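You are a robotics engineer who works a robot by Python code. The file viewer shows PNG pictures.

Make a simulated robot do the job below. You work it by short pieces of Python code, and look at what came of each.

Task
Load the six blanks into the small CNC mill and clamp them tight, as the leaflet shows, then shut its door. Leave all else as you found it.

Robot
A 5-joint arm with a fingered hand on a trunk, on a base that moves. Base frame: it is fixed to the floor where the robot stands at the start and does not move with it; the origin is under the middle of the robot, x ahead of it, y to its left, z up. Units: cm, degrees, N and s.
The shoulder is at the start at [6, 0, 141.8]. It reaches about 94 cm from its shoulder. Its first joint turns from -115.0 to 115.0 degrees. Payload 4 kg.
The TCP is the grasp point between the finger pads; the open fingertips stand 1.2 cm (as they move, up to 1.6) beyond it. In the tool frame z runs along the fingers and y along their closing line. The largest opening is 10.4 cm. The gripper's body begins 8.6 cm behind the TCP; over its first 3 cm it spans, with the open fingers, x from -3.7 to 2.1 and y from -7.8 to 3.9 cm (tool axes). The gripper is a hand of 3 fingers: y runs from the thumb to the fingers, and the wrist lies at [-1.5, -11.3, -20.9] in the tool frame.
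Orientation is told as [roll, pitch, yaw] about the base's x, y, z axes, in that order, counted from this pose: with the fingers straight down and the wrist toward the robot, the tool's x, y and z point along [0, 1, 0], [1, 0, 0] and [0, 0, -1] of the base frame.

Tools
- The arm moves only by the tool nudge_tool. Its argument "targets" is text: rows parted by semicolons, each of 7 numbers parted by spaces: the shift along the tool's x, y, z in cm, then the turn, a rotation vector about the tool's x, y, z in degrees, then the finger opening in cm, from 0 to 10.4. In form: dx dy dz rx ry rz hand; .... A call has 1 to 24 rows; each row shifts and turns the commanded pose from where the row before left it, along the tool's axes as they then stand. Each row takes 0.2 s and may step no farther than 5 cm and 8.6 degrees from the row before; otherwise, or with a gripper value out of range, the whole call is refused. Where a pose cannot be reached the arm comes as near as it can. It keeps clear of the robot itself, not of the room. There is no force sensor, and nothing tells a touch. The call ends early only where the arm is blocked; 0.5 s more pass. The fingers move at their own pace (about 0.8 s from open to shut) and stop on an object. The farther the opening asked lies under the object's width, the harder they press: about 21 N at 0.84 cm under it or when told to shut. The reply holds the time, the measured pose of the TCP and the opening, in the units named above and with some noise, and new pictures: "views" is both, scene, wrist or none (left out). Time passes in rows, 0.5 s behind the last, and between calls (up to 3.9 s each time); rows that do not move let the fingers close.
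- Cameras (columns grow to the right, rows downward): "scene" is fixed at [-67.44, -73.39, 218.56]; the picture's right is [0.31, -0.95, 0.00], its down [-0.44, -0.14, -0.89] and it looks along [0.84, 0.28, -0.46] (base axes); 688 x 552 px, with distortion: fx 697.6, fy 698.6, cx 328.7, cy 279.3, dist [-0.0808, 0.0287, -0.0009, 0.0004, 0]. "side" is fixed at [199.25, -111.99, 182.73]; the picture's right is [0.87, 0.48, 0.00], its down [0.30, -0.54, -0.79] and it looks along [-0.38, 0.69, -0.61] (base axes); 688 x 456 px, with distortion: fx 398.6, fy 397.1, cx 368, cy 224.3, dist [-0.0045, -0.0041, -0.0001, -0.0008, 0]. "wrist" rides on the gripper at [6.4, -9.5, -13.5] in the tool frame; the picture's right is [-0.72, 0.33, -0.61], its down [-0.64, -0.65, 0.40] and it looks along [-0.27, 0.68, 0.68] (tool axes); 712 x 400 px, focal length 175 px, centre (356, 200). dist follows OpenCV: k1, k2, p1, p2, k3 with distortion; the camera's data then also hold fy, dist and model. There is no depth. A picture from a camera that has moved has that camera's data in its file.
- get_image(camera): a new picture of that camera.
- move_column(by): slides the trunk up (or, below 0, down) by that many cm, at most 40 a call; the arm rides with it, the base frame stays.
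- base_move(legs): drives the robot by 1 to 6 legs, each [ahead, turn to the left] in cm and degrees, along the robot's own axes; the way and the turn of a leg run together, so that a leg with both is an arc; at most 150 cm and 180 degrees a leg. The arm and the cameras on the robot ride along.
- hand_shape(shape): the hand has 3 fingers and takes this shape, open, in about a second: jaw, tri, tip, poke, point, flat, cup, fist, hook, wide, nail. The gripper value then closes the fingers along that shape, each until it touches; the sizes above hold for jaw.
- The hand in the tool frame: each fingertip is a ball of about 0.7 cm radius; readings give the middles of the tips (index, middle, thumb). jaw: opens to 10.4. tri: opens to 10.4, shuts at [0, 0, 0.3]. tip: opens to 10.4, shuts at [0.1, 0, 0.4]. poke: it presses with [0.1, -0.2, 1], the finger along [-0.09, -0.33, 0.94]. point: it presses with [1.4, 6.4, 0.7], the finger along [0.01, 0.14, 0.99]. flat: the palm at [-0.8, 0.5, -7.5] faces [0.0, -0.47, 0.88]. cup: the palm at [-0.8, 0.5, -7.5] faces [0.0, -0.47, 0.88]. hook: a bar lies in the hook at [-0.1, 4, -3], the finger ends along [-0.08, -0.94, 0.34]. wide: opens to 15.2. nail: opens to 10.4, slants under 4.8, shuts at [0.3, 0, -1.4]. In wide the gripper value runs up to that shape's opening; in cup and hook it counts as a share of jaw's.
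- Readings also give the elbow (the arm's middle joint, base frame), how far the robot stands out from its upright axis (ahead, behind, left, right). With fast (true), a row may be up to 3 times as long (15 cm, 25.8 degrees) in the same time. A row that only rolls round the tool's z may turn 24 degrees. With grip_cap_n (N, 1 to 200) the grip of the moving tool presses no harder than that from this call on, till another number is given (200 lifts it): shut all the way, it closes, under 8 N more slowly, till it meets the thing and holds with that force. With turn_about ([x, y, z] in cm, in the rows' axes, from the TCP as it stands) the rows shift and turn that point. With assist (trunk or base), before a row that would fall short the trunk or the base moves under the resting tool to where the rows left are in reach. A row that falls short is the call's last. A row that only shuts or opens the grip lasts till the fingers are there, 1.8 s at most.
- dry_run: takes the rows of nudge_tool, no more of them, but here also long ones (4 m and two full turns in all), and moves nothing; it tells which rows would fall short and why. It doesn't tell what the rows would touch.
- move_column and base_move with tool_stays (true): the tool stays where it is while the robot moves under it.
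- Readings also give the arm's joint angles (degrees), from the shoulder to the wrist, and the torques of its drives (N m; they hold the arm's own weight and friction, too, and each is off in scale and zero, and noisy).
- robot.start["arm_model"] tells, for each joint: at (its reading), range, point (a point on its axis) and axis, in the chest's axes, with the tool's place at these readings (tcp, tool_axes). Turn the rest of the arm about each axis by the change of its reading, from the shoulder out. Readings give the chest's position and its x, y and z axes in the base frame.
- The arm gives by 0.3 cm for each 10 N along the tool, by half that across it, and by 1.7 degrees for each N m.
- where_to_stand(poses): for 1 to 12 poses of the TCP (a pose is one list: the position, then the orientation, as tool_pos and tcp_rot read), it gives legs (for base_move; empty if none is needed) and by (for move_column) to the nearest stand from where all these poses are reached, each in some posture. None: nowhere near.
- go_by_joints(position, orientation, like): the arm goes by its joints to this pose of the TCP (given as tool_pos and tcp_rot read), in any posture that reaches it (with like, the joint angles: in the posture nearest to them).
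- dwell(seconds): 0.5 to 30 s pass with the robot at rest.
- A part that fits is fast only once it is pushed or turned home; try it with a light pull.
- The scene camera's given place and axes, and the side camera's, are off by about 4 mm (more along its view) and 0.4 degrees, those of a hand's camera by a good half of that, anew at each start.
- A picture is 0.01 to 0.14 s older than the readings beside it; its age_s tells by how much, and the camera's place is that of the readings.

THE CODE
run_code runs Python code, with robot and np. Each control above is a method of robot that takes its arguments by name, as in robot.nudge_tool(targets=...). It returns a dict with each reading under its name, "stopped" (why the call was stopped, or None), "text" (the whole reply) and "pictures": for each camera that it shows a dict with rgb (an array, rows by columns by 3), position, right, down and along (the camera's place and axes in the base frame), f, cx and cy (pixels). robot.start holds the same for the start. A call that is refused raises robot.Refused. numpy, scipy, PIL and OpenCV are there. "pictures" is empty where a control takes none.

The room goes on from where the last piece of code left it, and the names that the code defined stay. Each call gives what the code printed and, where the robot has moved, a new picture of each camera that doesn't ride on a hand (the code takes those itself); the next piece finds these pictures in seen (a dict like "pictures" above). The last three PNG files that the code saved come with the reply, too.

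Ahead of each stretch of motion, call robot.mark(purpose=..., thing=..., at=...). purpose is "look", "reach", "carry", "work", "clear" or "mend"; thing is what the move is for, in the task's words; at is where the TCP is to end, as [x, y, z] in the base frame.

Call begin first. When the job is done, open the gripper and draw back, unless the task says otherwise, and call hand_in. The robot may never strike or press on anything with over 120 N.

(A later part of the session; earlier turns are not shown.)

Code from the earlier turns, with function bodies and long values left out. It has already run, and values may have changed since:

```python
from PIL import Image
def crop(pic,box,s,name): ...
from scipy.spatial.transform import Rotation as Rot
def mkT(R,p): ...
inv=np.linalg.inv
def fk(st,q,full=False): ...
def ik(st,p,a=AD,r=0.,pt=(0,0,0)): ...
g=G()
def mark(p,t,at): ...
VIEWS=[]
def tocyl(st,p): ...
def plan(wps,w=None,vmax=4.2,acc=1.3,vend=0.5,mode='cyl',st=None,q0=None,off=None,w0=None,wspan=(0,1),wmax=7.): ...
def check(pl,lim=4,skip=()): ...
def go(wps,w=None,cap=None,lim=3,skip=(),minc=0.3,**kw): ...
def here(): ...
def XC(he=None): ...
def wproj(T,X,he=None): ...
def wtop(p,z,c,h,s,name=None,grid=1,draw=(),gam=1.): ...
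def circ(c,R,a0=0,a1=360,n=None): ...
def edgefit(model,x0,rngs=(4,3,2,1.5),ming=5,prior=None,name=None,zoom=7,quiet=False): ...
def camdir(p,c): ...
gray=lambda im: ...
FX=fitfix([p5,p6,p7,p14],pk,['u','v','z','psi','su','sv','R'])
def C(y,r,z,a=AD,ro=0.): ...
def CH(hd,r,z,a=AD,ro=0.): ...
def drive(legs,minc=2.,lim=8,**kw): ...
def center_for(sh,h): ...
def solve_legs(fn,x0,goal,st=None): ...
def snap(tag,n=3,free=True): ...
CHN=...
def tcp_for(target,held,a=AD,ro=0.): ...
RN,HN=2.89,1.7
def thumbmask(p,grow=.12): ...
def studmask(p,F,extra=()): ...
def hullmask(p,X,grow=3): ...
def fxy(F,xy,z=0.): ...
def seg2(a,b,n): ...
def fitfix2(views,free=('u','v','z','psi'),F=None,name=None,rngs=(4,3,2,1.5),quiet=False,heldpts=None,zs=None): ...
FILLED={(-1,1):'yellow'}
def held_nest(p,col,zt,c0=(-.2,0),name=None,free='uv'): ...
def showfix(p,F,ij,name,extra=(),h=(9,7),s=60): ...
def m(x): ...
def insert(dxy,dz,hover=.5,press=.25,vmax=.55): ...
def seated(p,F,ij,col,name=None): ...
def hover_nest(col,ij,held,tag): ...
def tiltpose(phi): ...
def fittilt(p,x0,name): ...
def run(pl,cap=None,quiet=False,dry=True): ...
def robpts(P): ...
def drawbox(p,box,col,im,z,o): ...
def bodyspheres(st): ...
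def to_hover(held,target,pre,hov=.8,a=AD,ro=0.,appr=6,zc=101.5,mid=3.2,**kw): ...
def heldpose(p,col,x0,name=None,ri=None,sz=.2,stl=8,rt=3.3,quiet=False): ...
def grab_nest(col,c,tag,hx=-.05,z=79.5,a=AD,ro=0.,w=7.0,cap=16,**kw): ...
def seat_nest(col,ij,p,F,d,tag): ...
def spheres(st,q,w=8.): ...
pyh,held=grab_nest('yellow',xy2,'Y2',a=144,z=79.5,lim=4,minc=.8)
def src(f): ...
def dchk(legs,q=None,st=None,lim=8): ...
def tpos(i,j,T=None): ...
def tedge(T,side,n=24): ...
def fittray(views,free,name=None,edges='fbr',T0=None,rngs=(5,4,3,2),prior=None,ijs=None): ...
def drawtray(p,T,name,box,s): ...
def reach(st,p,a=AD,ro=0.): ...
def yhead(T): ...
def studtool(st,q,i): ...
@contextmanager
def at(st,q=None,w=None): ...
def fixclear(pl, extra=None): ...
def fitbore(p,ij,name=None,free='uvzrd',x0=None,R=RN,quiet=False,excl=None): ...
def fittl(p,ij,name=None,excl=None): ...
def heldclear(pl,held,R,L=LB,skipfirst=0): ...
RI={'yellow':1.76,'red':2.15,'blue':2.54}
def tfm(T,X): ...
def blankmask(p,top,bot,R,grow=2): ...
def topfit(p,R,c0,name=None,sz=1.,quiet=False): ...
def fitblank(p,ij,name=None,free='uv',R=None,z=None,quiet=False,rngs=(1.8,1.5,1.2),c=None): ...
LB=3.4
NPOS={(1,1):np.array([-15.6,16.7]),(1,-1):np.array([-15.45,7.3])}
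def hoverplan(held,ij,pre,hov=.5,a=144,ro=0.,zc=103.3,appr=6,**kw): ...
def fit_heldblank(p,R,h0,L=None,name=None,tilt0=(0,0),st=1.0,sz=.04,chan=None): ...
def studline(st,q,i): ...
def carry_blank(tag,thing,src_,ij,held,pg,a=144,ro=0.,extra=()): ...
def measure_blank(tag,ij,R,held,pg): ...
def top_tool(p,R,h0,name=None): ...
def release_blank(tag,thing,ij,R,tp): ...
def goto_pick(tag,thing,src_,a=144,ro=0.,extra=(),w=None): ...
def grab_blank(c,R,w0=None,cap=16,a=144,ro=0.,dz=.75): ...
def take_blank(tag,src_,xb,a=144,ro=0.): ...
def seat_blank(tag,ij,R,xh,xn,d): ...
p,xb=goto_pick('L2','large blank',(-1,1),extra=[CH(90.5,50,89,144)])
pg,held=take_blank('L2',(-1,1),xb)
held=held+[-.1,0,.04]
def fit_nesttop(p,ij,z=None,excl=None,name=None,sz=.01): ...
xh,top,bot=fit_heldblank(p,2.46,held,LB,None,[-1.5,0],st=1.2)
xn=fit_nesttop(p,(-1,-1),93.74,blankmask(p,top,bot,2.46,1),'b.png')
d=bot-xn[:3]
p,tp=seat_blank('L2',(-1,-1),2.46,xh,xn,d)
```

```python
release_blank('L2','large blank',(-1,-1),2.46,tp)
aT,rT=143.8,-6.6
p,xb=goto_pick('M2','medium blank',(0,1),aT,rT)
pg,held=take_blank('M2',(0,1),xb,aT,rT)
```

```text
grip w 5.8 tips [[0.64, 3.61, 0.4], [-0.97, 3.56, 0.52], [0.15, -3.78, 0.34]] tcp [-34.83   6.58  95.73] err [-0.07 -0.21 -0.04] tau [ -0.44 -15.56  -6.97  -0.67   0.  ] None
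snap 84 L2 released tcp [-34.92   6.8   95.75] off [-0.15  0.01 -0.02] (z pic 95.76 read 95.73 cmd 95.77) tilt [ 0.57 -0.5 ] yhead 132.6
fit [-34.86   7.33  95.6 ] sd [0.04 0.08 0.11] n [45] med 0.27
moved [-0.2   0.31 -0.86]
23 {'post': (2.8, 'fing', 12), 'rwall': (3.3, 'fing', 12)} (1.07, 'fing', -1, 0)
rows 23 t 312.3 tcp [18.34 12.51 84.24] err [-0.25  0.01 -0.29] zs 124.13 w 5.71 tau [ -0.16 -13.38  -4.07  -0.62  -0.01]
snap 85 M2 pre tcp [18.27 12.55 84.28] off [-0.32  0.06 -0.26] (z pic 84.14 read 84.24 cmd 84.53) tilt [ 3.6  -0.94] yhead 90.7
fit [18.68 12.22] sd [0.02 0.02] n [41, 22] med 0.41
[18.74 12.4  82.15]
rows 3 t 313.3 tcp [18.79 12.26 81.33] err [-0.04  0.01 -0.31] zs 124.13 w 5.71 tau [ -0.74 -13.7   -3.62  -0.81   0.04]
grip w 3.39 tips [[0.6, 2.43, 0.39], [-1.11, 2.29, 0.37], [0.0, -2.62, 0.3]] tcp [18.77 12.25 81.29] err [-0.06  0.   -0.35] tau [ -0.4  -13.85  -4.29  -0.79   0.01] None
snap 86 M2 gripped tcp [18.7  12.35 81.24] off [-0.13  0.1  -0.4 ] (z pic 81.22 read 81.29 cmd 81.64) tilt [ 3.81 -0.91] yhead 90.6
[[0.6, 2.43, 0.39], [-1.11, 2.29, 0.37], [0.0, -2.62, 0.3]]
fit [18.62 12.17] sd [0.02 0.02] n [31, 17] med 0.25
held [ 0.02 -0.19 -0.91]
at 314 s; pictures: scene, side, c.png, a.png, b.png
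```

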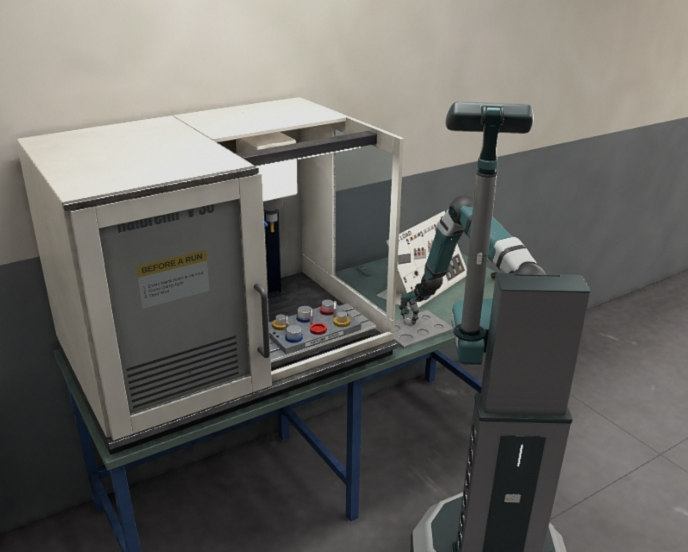

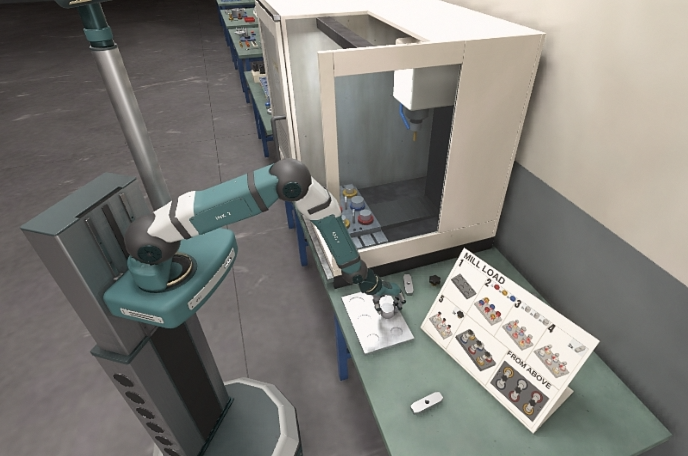

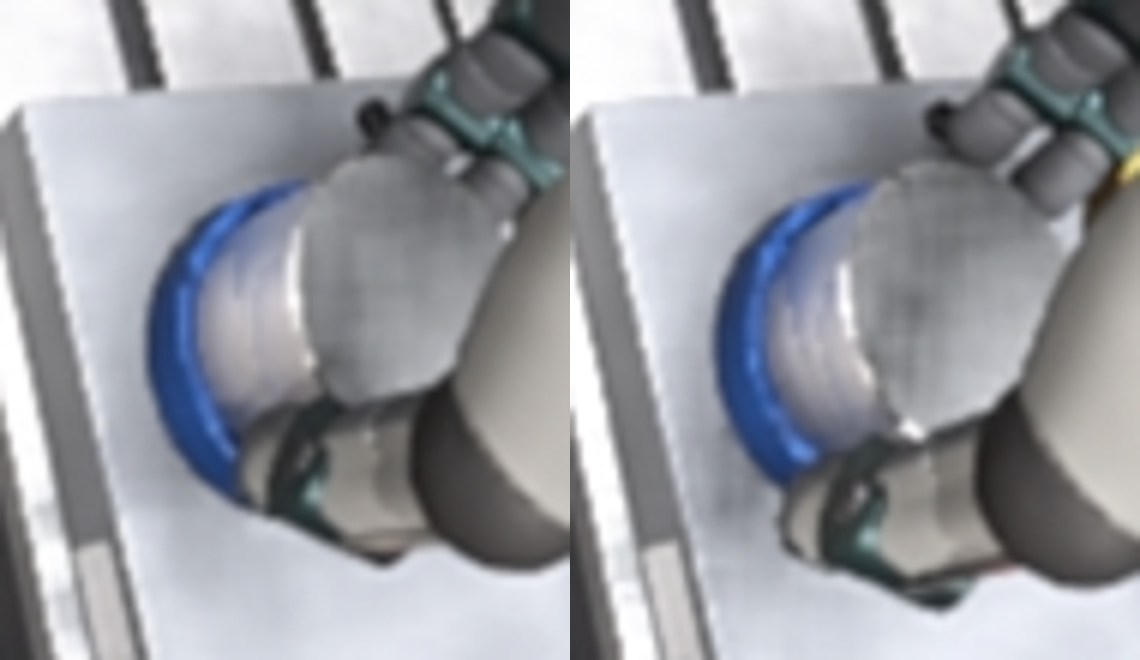

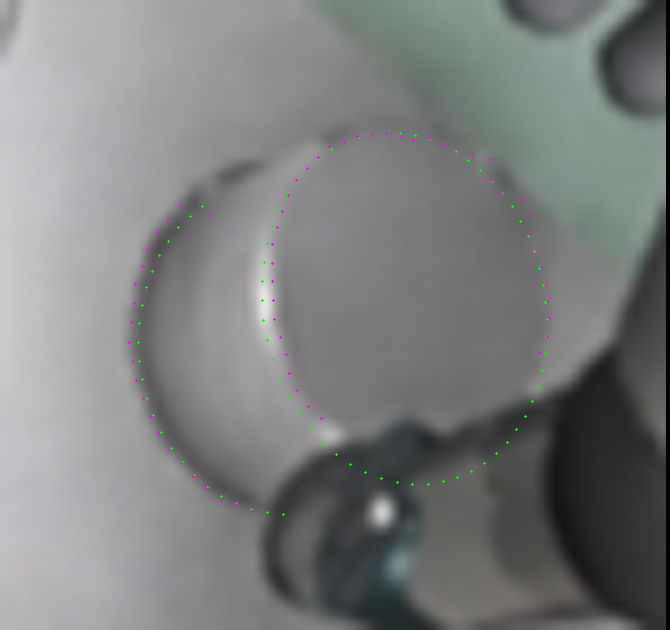

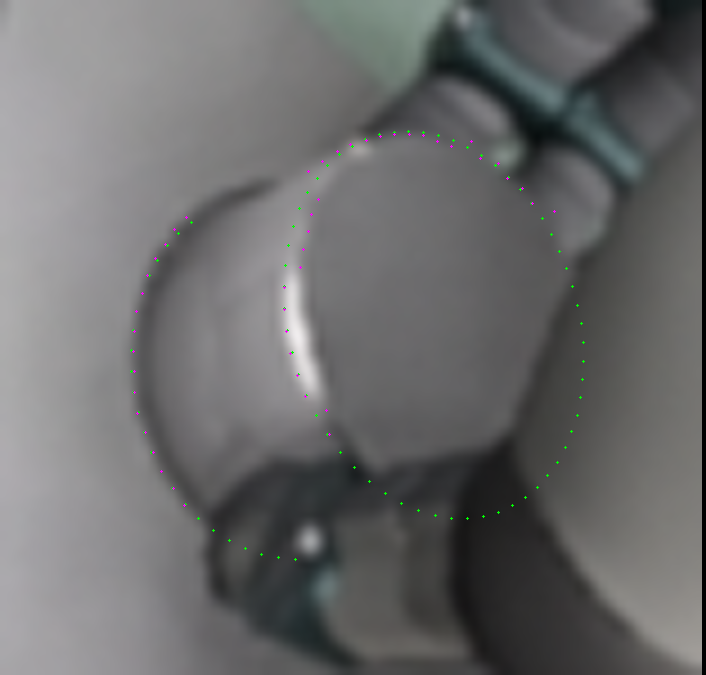

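```python
held=held+[-.08,0,.05]
def measure_blank(tag,ij,R,held,pg):
    p=snap(tag+' hover'); print(g.tips.tolist())
    up=pg['T'][:3,:3].T@[0,0,-1.]; tilt0=np.degrees([-up[1],up[0]]); print('tilt0',tilt0)
    xh,top,bot=fit_heldblank(p,R,held,LB,'a.png',tilt0+[-.5,0],st=1.2,sz=.02); bm=blankmask(p,top,bot,R,1)
    xn=fit_nesttop(p,ij,93.72,bm,'b.png'); d=bot-xn[:3]; print('top',top,'bot',bot,'bot - nest',d,'nest was',NPOS[ij])
    wtop(p,xn[2],xn[:2],4,100,'c.png',grid=0,draw=[(xn[0],xn[1],2.86),(xn[0],xn[1],RI[FILLED[ij]]+.05)]); return p,xh,xn,d
p,xh,xn,d=carry_blank('M2','medium blank',(0,1),(0,-1),held,pg,aT,rT)
```

```text
23 {'rwall': (4.3, 'fing', 9), 'post': (3.9, 'fing', 10)} (1.12, 'fing', 0, 22) (2.05, 'stud0', 22)
rows 23 t 319.5 tcp [-25.12   7.46  96.77] err [ 0.    0.13 -0.15] zs 124.13 w 3.29 tau [ -0.26 -14.77  -7.09  -0.75   0.  ]
snap 87 M2 hover tcp [-25.24   7.48  96.81] off [-0.11  0.15 -0.1 ] (z pic 96.80 read 96.77 cmd 96.92) tilt [3.34 2.12] yhead 131.7
[[0.62, 2.24, 0.41], [-1.24, 2.21, 0.42], [0.0, -2.62, 0.3]]
tilt0 [-0.95  3.8 ]
fit [-0.14 -0.12 -0.86 -1.54  2.41  3.38] sd [0.02 0.02 0.02 0.57 0.47 0.04] n [24, 22, 29] med 0.18
fit [-25.14   7.18  93.72   2.17] sd [0.01 0.01 0.01 0.02] n [36, 8, 31] med 0.19
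top [-25.1    7.46  97.68] bot [-25.07   7.56  94.3 ] bot - nest [0.06 0.37 0.58] nest was [-25.06   7.25]
at 319 s; pictures: scene, side, a.png, b.png, c.png
```

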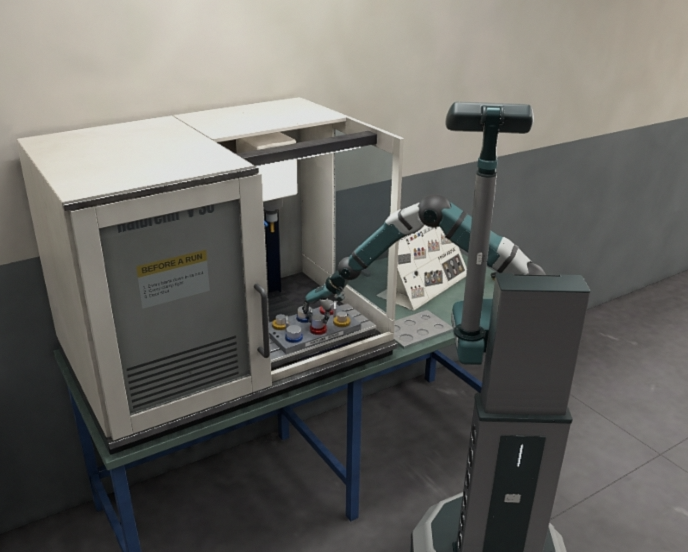

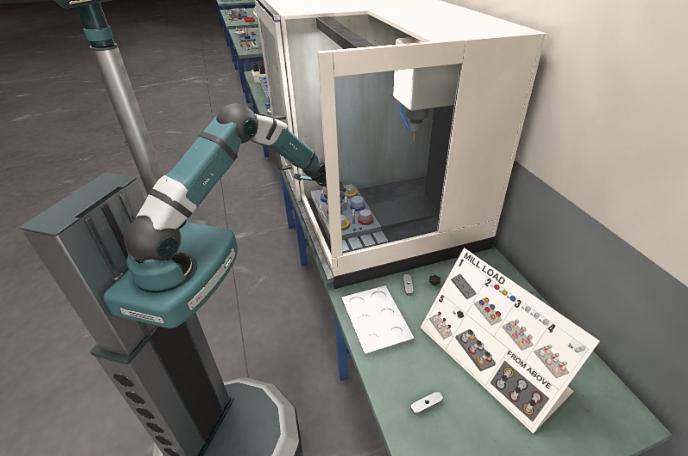

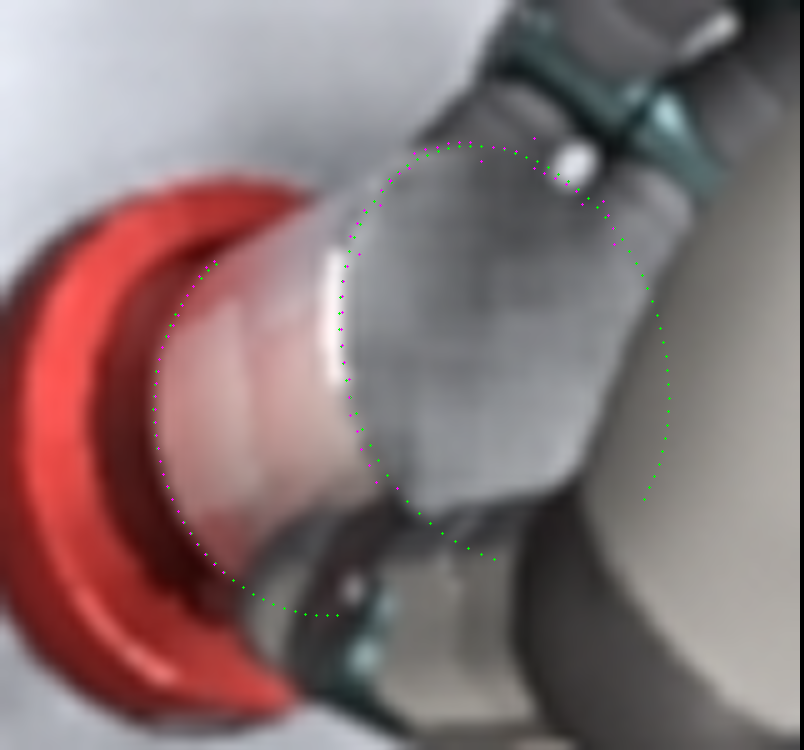

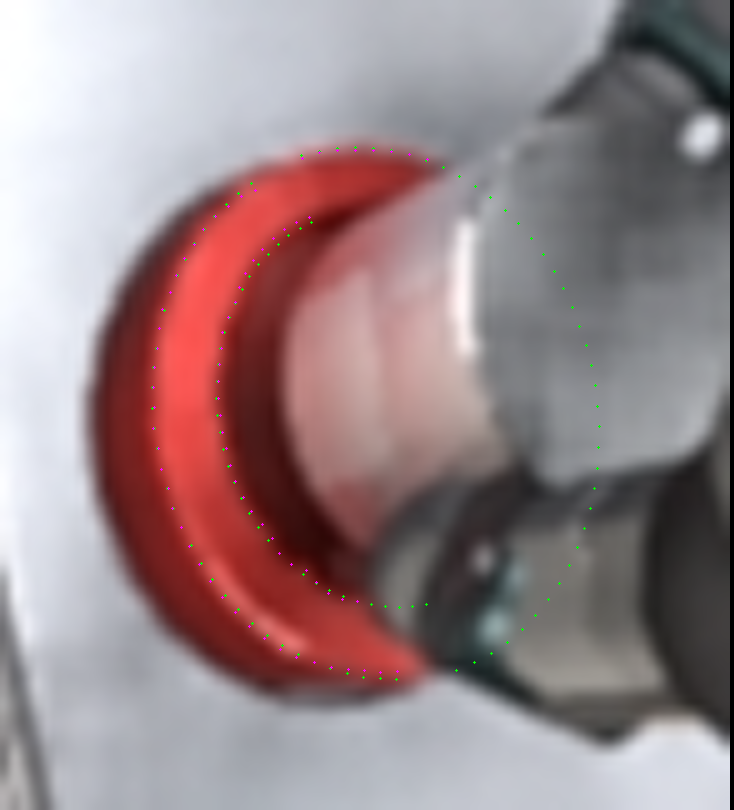

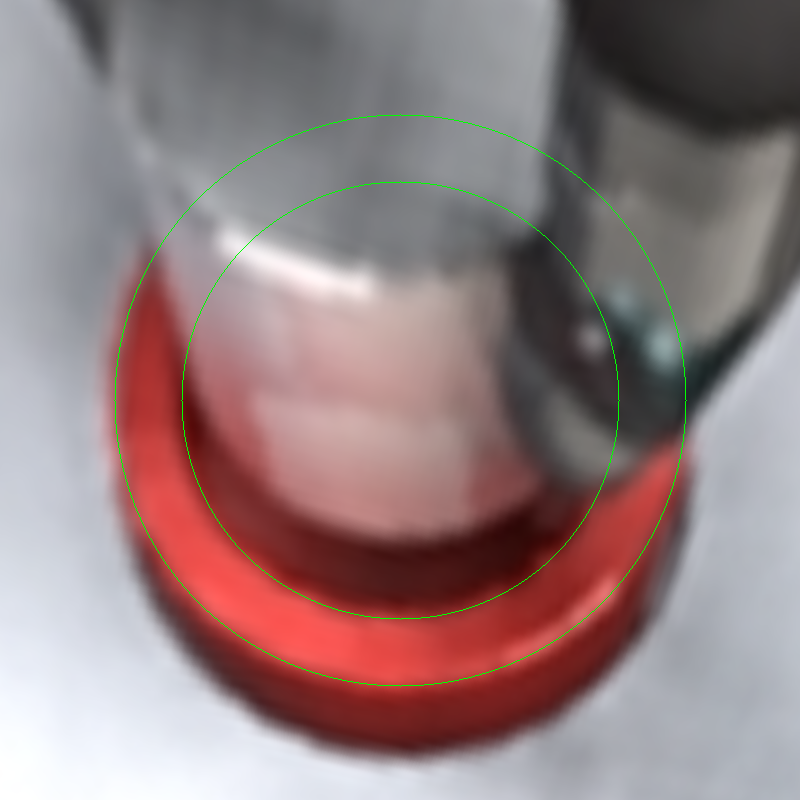

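```python
d=np.array([.06,.34,.58]); p,tp=seat_blank('M2',(0,-1),2.07,xh,xn,d)
```

```text
rows 4 t 320.6 tcp [-25.25   7.04  95.56] err [-0.06  0.05 -0.06] zs 124.06 w 3.3 tau [ -0.44 -15.3   -6.82  -0.87   0.02]
snap 88 M2 in tcp [-25.38   7.06  95.49] off [-0.2   0.07 -0.13] (z pic 95.46 read 95.56 cmd 95.62) tilt [3.21 1.93] yhead 131.7
[[0.62, 2.24, 0.41], [-1.09, 2.17, 0.39], [-0.09, -2.6, 0.27]]
fit [-25.25   7.12  96.36] sd [0.02 0.02 0.01] n [42] med 0.29
in hand [-0.2  -0.06 -0.85] was [-0.14 -0.12 -0.86] top above nest 2.68
at 321 s; pictures: scene, side, a.png
```

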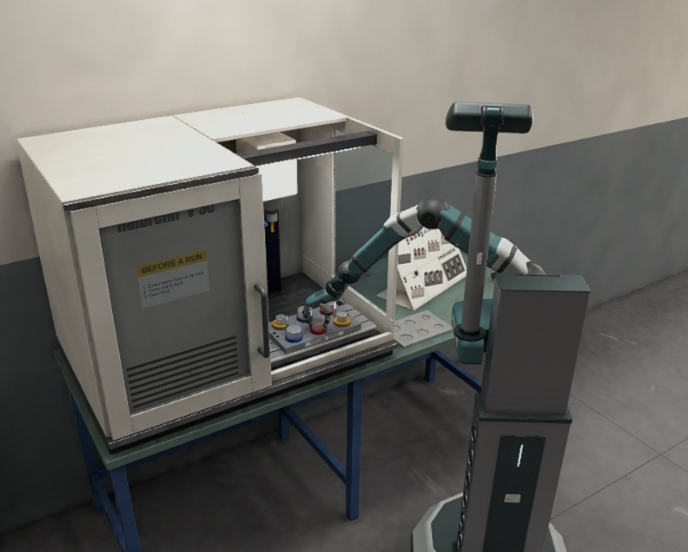

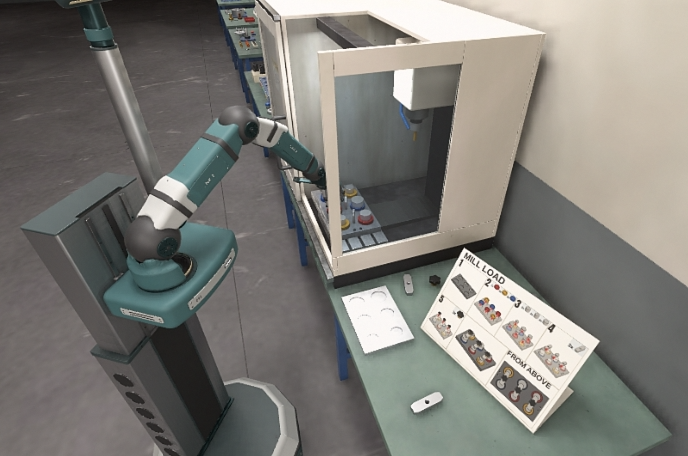

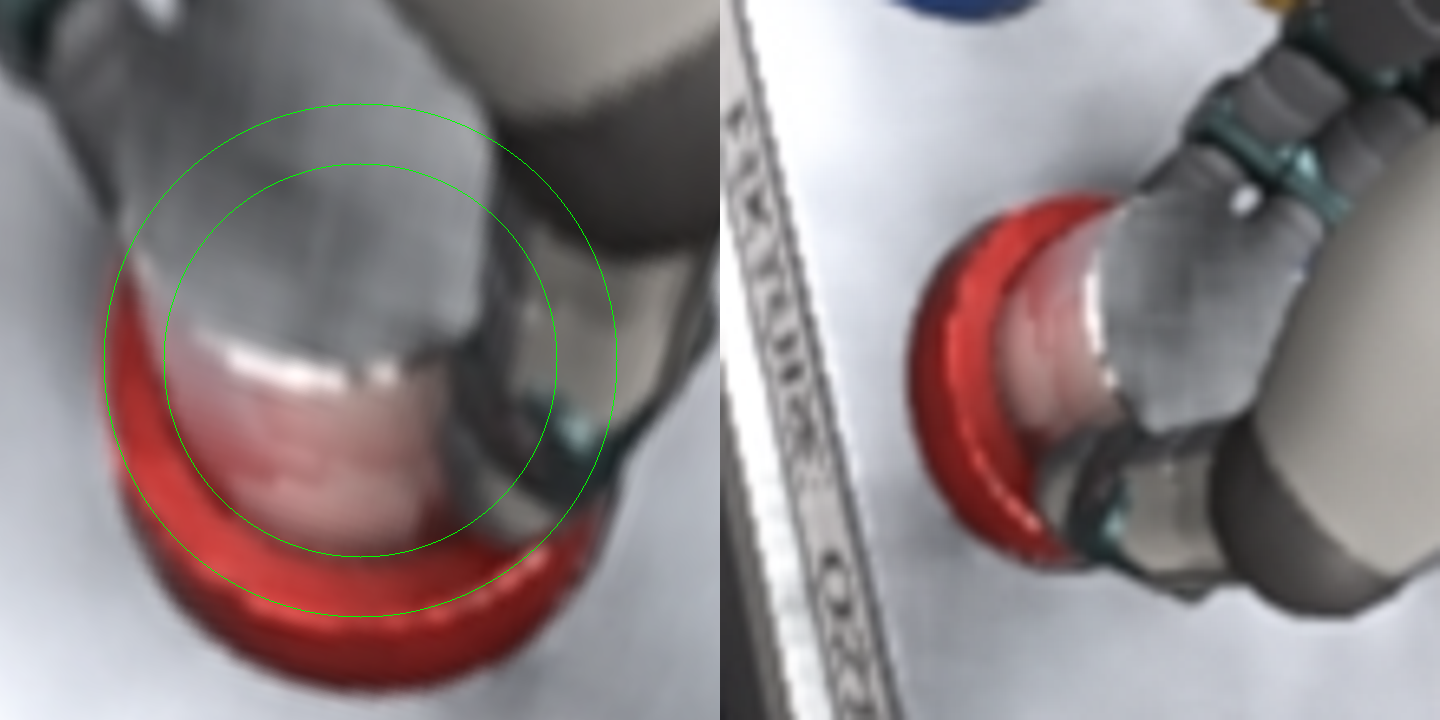

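```python
release_blank('M2','medium blank',(0,-1),2.07,tp)
ST={'S1':[50.75,11.25,96.4],'S2':[8.4,24.35,164.],'S3':[28.45,59.8,89.]}
for k,s in ST.items():
    for i,v in enumerate(VIEWS):
        Tc=v['T']@XC(); X=np.array([s[0],s[1],79.25]); dz=(X-Tc[:3,3])@Tc[:3,2]; uv=np.array(wproj(v['T'],X)).ravel()[:2]
        if 0<dz<22 and 20<uv[0]<340 and 10<uv[1]<390: print(k,i,v['tag'],uv.round(),Tc[:3,3].round(1),round(dz,1))
a=wtop(pyh,79.25,ST['S3'][:2],6,60,None,grid=1); b=wtop(VIEWS[57],79.25,ST['S2'][:2],6,60,None,grid=1)
Image.fromarray(np.hstack([a,b])).save('a.png')
```

```text
grip w 4.97 tips [[0.67, 3.15, 0.43], [-1.11, 3.34, 0.37], [-0.06, -3.4, 0.38]] tcp [-25.19   7.04  95.63] err [-0.    0.05  0.01] tau [ -0.47 -14.26  -6.19  -0.68   0.  ] None
snap 89 M2 released tcp [-25.35   7.07  95.6 ] off [-0.16  0.08 -0.02] (z pic 95.59 read 95.63 cmd 95.62) tilt [3.16 2.09] yhead 131.7
fit [-25.06   6.63  96.88] sd [0.03 0.1  0.13] n [43] med 0.32
moved [ 0.19 -0.49  0.52]
S1 16 B1 above [247. 262.] [48.   8.5 97.9] 15.5
S1 17 B1 held [254. 263.] [48.2  9.2 93.5] 12.1
S1 30 flip 3 [186. 322.] [ 51.4  12.4 101.2] 14.1
S1 31 flip 4 [189. 282.] [51.4  9.7 97.1] 12.3
S1 32 R1 held [ 64. 310.] [55.  10.3 93.3] 7.2
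S2 1 in1 [ 69. 104.] [ 23.1  -0.9 110.6] 21.5
S2 57 M1 pre [156.  93.] [ 7.6  4.7 98.3] 16.8
S2 58 M1 gripped [150.  63.] [ 7.5  4.6 95.2] 14.7
S2 75 S2 pre [222.  97.] [18.1  5.1 98.3] 20.7
S2 76 S2 gripped [229.  74.] [18.   4.7 95.2] 19.0
S3 47 Y2 above [193. 181.] [33.6 51.6 97.9] 15.3
S3 48 Y2 held [182. 155.] [33.8 52.  93.5] 12.0
at 322 s; pictures: scene, side, c.png, a.png
```

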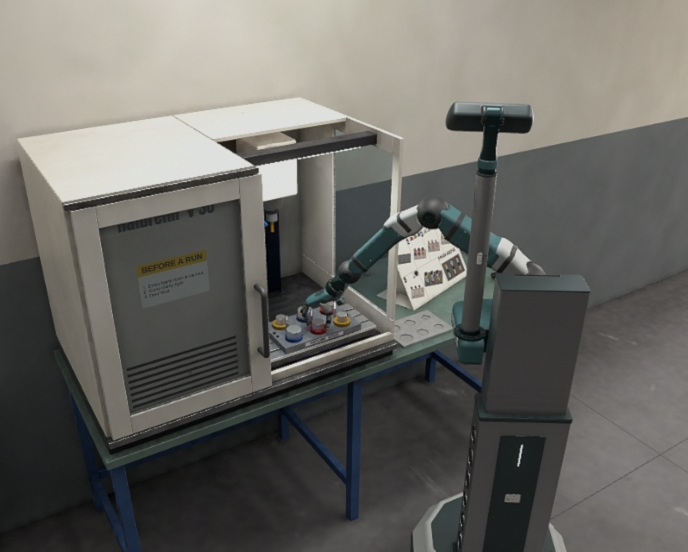

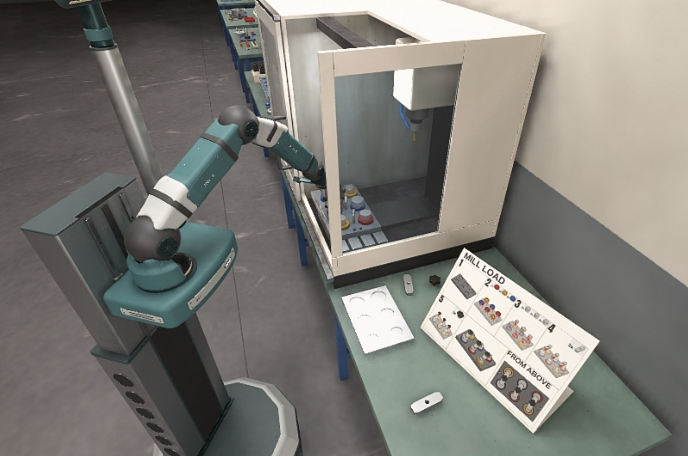

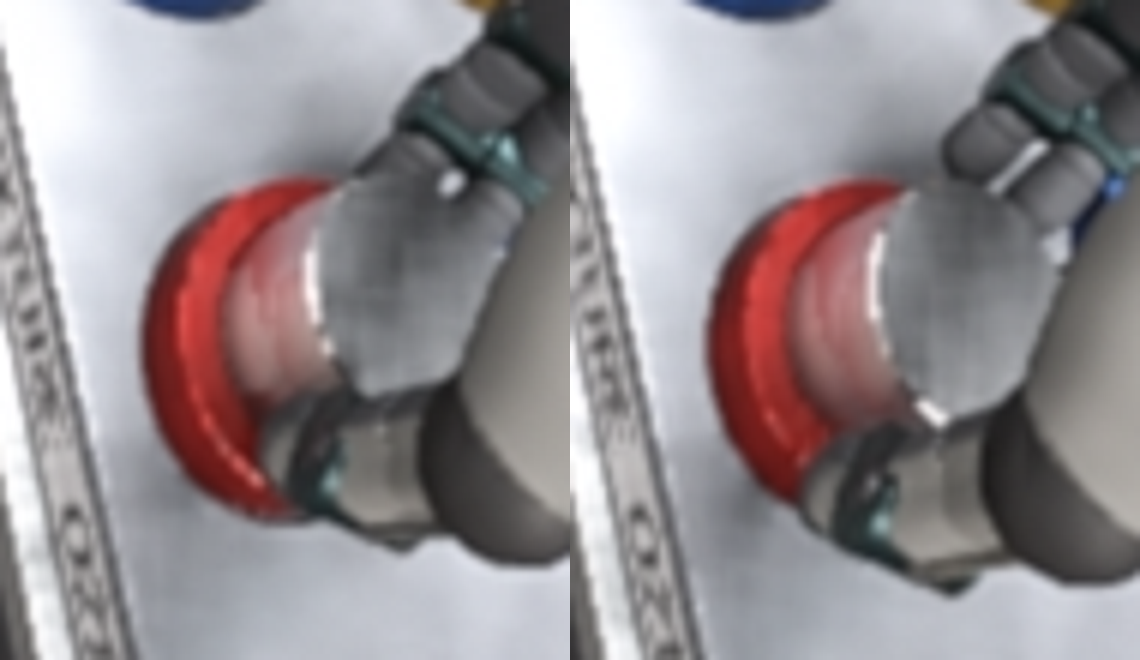

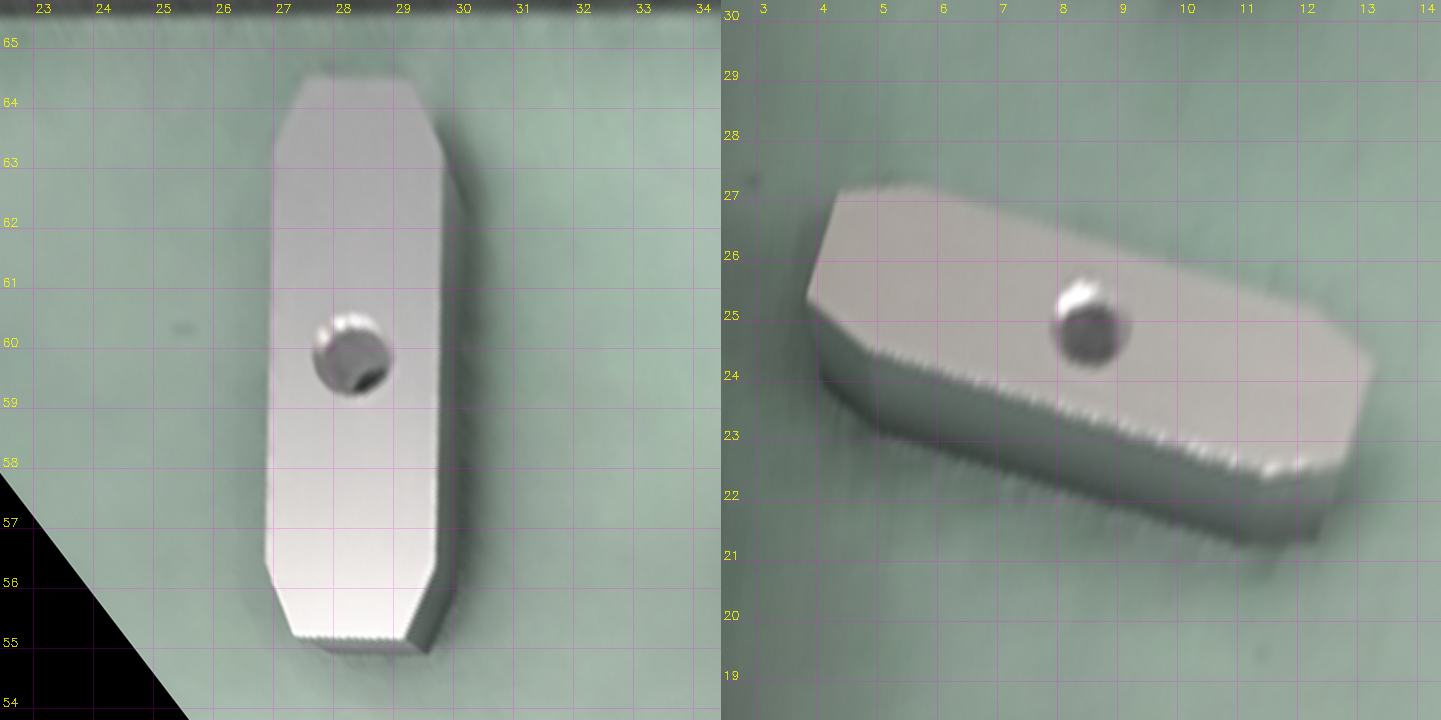

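```python
SL,SW,SE,SC,STH=4.675,1.4,.92,1.25,1.2
def strap_poly(L=SL,W=SW):  # x across, y along
    return np.array([[SE,-L],[W,-L+SC],[W,L-SC],[SE,L],[-SE,L],[-W,L-SC],[-W,-L+SC],[-SE,-L]])
def strap_edges(L=SL,W=SW,z=0):
    P=strap_poly(L,W); E=[]
    for a,b in zip(P,np.roll(P,-1,0)):
        n=max(4,int(np.linalg.norm(b-a)*4)) if False else (22 if abs(a[1]-b[1])>4 else 5); t=np.linspace(.12,.88,n)[:,None] if n==5 else np.linspace(.04,.96,n)[:,None]
        E.append(np.c_[a+(b-a)*t,np.full(n,z)])
    return E
def strapT(x): # u,v,z,heading,pitch(about across),roll(about along)
    return mkT(Rot.from_euler('z',x[3]-90,degrees=True).as_matrix()@Rot.from_rotvec([x[4],x[5],0],degrees=True).as_matrix(),x[:3])
def fitstrap(views,x0,free=(0,1,3),name=None,rngs=(4,3,2,1.5),prior=None,quiet=False,hole=True,bottom=True,dims=False,excl=None):
    x0=np.array(list(x0)+[0,0][:6-len(x0)]+[SL,SW,STH],float); free=list(free)+([6,7,8] if dims else [])
    for p in views: p['mask']=thumbmask(p)
    T0=strapT(x0)
    def m(y):
        x=x0.copy(); x[free]=y; T=strapT(x); Ls=[]
        for p in views:
            cam=(inv(T0)@(p['T']@XC())[:,3])[:3]; o=dict(ming=5) if excl is None else dict(ming=5,excl=excl)
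            for e,eb,e0 in zip(strap_edges(x[6],x[7]),strap_edges(x[6],x[7],-x[8]),strap_edges()):
                d=e0[-1]-e0[0]; nrm=np.array([d[1],-d[0],0]); nrm/=np.linalg.norm(nrm); f=(cam-e0.mean(0))@nrm/cam[2]
                if f<0 or f>.22: Ls.append((p,tfm(T,e),o))
                if bottom and f>.22: Ls.append((p,tfm(T,eb),o))
            if hole: Ls.append((p,tfm(T,circ([0,0,0],.66,0,345,24)),dict(o,rng=1.5)))
        return Ls
    x0[free]=edgefit(m,x0[free],rngs=rngs,name=name,zoom=6,prior=prior,quiet=quiet)
    for p in views: p.pop('mask')
    return x0
print(fitstrap([pyh],[28.3,59.85,79.25,89],name='a.png',dims=True))
for i in (16,17): print(fitstrap([VIEWS[i]],[50.75,11.25,79.25,96.4],name='b.png'))
for i in (57,58,75,76): print(fitstrap([VIEWS[i]],[8.5,24.8,79.25,163],name='c.png'))
```

```text
fit [28.35 59.83 88.98  4.68  1.42  1.35] sd [0.   0.01 0.08 0.01 0.   0.05] n [5, 5, 22, 20, 5, 5, 5, 22, 5, 24] med 0.14
[28.35 59.83 79.25 88.98  0.    0.    4.68  1.42  1.35]
fit [50.85 11.26 96.65] sd [0.01 0.01 0.15] n [5, 22, 5, 5, 5, 5, 24] med 0.17
[50.85 11.26 79.25 96.65  0.    0.    4.67  1.4   1.2 ]
fit [50.77 11.28 96.72] sd [0.01 0.01 0.14] n [5, 22, 5, 5, 5, 5, 24] med 0.18
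[50.77 11.28 79.25 96.72  0.    0.    4.67  1.4   1.2 ]
fit [  8.53  24.85 162.39] sd [0.01 0.01 0.22] n [5, 22, 5, 5, 5, 5, 22, 22, 5, 5, 24] med 0.40
[  8.53  24.85  79.25 162.39   0.     0.     4.67   1.4    1.2 ]
fit [  8.58  24.75 162.28] sd [0.01 0.01 0.16] n [5, 22, 5, 5, 5, 5, 22, 22, 5, 5, 24] med 0.25
[  8.58  24.75  79.25 162.28   0.     0.     4.67   1.4    1.2 ]
fit [  8.3   24.76 162.19] sd [0.01 0.01 0.24] n [5, 22, 5, 5, 5, 3, 22, 22, 5, 5, 5, 5, 24] med 0.40
[  8.3   24.76  79.25 162.19   0.     0.     4.67   1.4    1.2 ]
fit [  8.34  24.57 162.33] sd [0.02 0.01 0.2 ] n [5, 22, 5, 5, 5, 3, 22, 22, 5, 5, 5, 5, 24] med 0.26
[  8.34  24.57  79.25 162.33   0.     0.     4.67   1.4    1.2 ]
at 322 s; pictures: a.png, b.png, c.png
```

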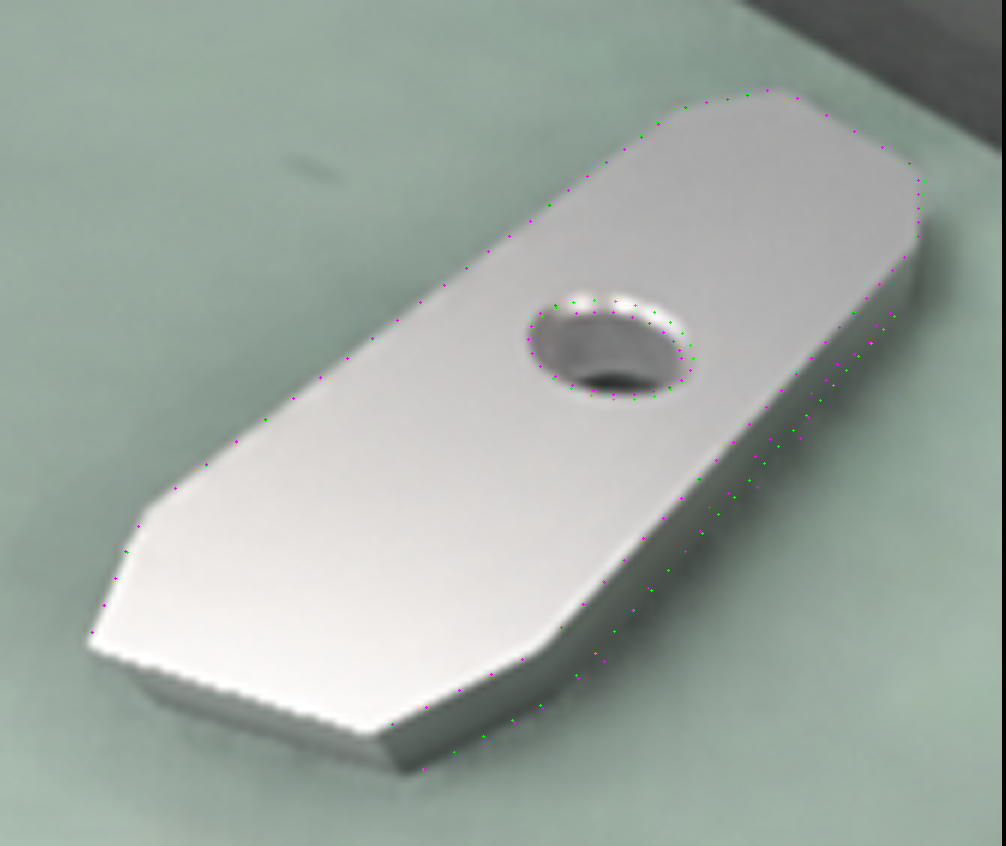

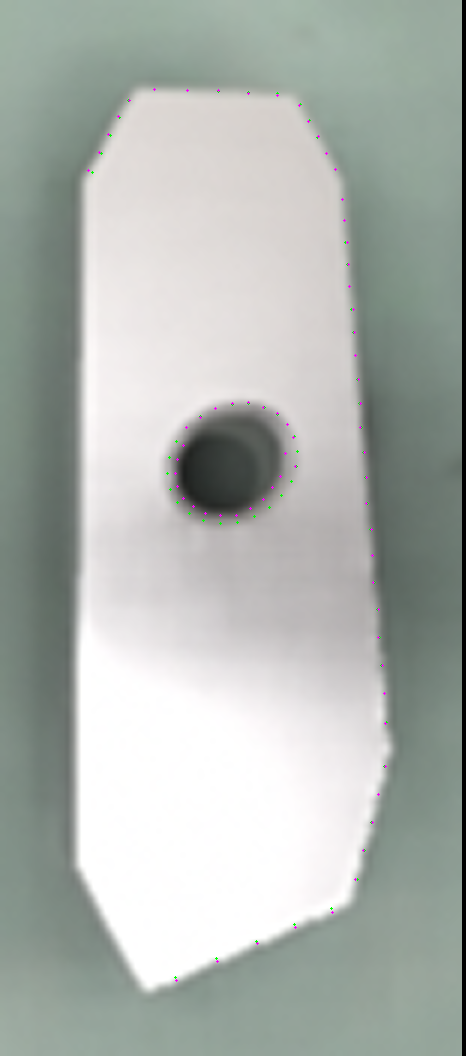

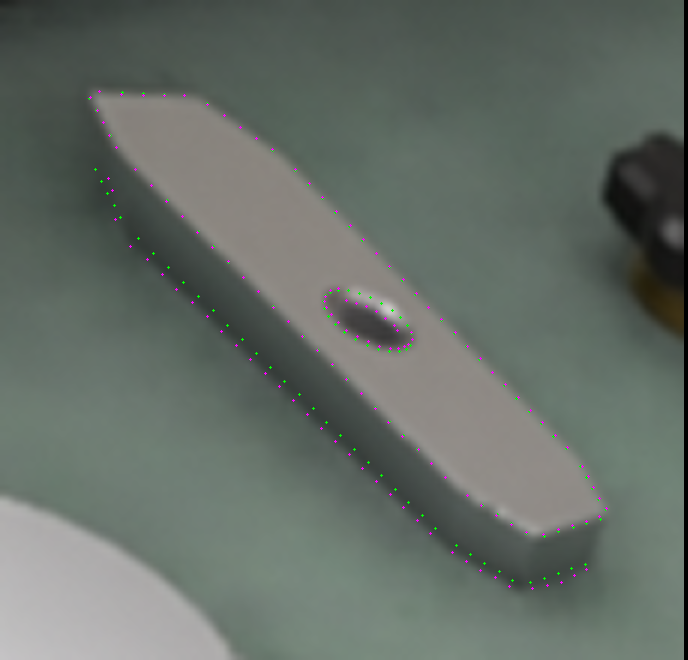

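```python
ST={'S1':[50.8,11.27,96.7],'S2':[8.44,24.7,162.3],'S3':[28.35,59.83,89.]}; STH=1.25
h0=here(); hc=tocyl(g.sc,h0); hd=g.sc[2]; g.off=np.array([-.1,.05,-.15])
plx=plan([(*(h0+[0,0,2.8]),aT,rT),C(hc[0]+.2,hc[1]-2,100,aT,rT),C(hc[0]+.5,50,100,144,0),CH(121,39.5,99,144),CH(109,38.5,98,144)],w=5.)
print(len(plx['ws']),check(plx,6,('plate','bench')),fixclear(plx))
goal1=center_for((58.2,-40.2),1.5)
legs=solve_legs(lambda x:[[x[0],x[1]],[x[2],0]],[20,-54,23],goal1); print(legs,dchk(legs,plx['qs'][-1]))
st1=np.array([*goal1,124.])
with at(st1,plx['qs'][-1],5):
    t=tcp_for([50.8,11.27,82.5],[-.2,0,0],144); ht=tocyl(g.sc,t); q=ik(g.sc,t,144,0); print(q,yhead(fk(g.sc,q)),ht)
    pl=plan([C(ht[0]-14,45,90,144),C(ht[0]-2,ht[1]-1,85,144),(*t,144,0)],w=10.4); print(len(pl['ws']),check(pl,6,('bench',)))
```

```text
13 {'rwall': (4.1, 'fing', 11), 'post': (3.6, 'fing', 11)} (1.07, 'fing', 0, 0)
[[np.float64(20.282924970970637), np.float64(-54.48586266143117)], [np.float64(23.288419502496186), 0]] {'rwall': (4.8, 'fing', 0), 'post': (4.7, 'fing', 0)}
[-95.25  59.74 110.31 -26.05   0.  ] 96.74896033040538 [np.float64(96.90180548611858), np.float64(52.00462383288625), np.float64(82.49999999999999)]
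13 {}
at 322 s; pictures: none, as the robot has not moved
```

```python
run(plx)
p=snap('after blanks'); Image.fromarray(p['rgb']).resize((1424,800),Image.BICUBIC).save('c.png')
mark('reach','strap',[50.8,11.27,79.4])
drive(legs)
g.off=np.array([0,0,-.22])
t=tcp_for([50.8,11.27,82.],[-.2,0,0],144); ht=tocyl(g.sc,t); q=ik(g.sc,t,144,0); print(q,yhead(fk(g.sc,q)),ht)
pl=plan([C(ht[0]-14,45,90,144),C(ht[0]-2,ht[1]-1,84.5,144),(*t,144,0)],w=10.4,wspan=(.1,.7)); print(len(pl['ws']),check(pl,6,('bench',)))
run(pl); p=snap('St1 pre'); print(g.tips.tolist()); xs=fitstrap([p],[50.8,11.27,79.28,96.7],name='a.png')
```

```text
rows 13 t 324.7 tcp [ 2.62 -8.99 97.9 ] err [-0.11  0.05 -0.25] zs 124.06 w 5.02 tau [-0.08 -8.19 -2.6  -0.58 -0.02]
snap 90 after blanks tcp [ 2.62 -8.97 98.  ] off [-0.1   0.06 -0.15] (z pic 97.98 read 97.90 cmd 98.15) tilt [ 0.18 -0.69] yhead 106.8
legs [[20.3, -54.5], [23.3, 0.0]] near {'rwall': (4.8, 'fing', 0), 'post': (4.7, 'fing', 0)}
stand [ 52.11 -39.66   2.84 124.23] shoulder [ 58.1  -39.36 124.23] d [ 0.13  0.21 -0.33] dq [-0.14  0.92 -0.59 -0.53  0.2 ]
[-93.91  60.56 111.22 -27.78   0.  ] 96.74911532085225 [np.float64(95.59025390987335), np.float64(51.15923665730158), np.float64(81.99999999999999)]
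13 {}
rows 13 t 332.5 tcp [50.75 11.54 81.86] err [ 0.15  0.29 -0.36] zs 124.23 w 9.97 tau [ -0.23 -12.57  -2.54  -0.73  -0.01]
snap 91 St1 pre tcp [50.67 11.58 81.88] off [ 0.07  0.34 -0.34] (z pic 81.67 read 81.86 cmd 82.22) tilt [ 0.31 -0.89] yhead 96.8
[[0.59, 5.76, 0.3], [-1.11, 5.89, 0.43], [0.06, -5.97, 0.19]]
fit [50.68 11.4  95.82] sd [0.01 0.02 0.2 ] n [0, 19, 5, 3, 22, 22, 5, 5, 3, 4, 24] med 0.28
at 332 s; pictures: scene, side, c.png, a.png
```

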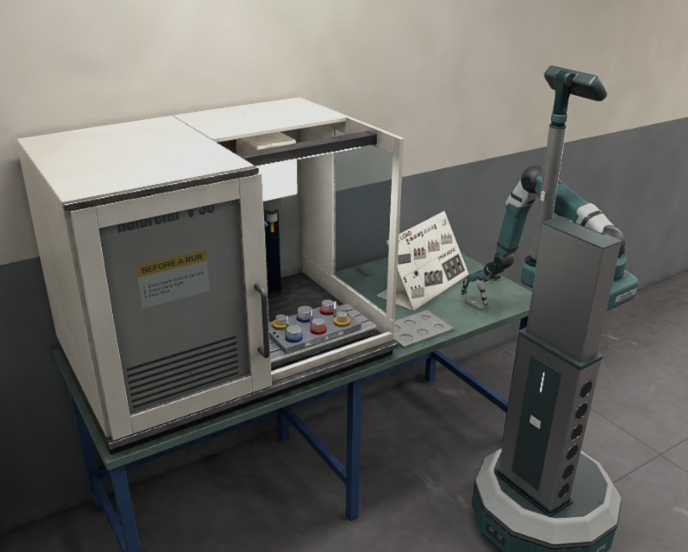

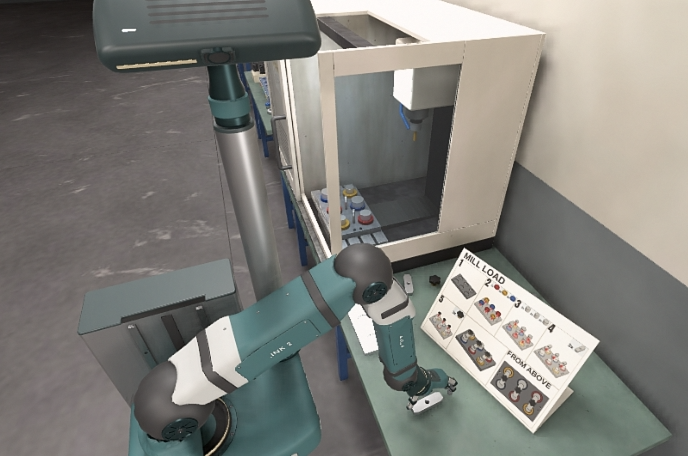

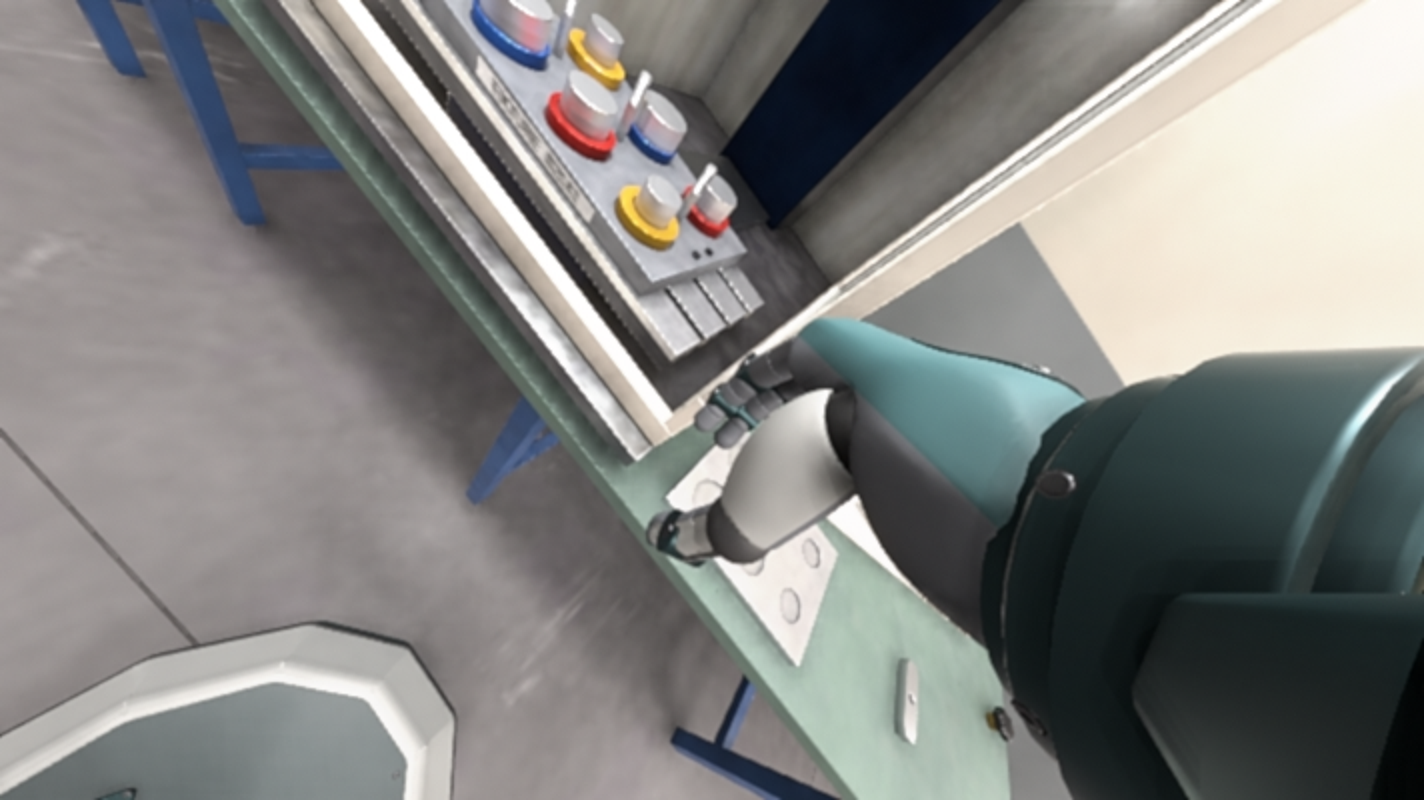

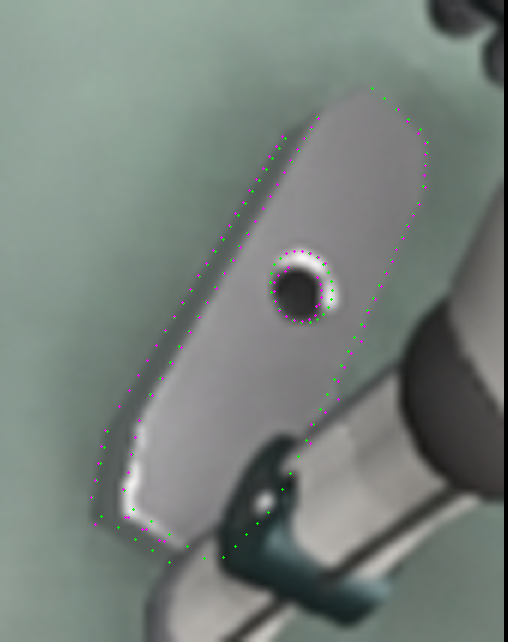

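```python
aS=142.4
t=tcp_for([xs[0],xs[1],79.3],[-.2,-.1,0],aS); print(t)
go([(t[0],t[1],80.9,aS,0),(*t,aS,0)],mode='lin',skip=('bench',),vmax=.9,vend=.3)
p=snap('St1 down',free=False); print(g.tips.tolist()); xs=fitstrap([p],xs[:6],free=(0,1,3),name='a.png'); print('in hand',(inv(p['T'])@[*xs[:3],1])[:3])
for tp_ in g.tips: print((p['T']@[*tp_,1])[:3])
crop(p,(270,170,390,330),6,'b.png')
```

```text
[50.47 11.47 79.3 ]
rows 4 t 333.6 tcp [50.61 11.21 79.24] err [ 0.21  0.08 -0.4 ] zs 124.23 w 9.97 tau [ -0.38 -13.13  -1.88  -0.8    0.  ]
snap 92 St1 down tcp [50.52 11.35 79.21] off [ 0.12  0.21 -0.43] (z pic 79.19 read 79.24 cmd 79.64) tilt [-0.11  0.46] yhead 96.7
[[0.59, 5.76, 0.3], [-1.11, 5.89, 0.43], [0.06, -5.97, 0.19]]
fit [50.65 11.28 96.01] sd [0.01 0.02 0.23] n [0, 0, 4, 5, 5, 22, 22, 5, 5, 1, 1, 24] med 0.36
in hand [-0.12 -0.07 -0.07]
[49.26 17.   78.96]
[50.93 17.33 78.83]
[51.16  5.41 78.97]
at 334 s; pictures: scene, side, a.png, b.png
```

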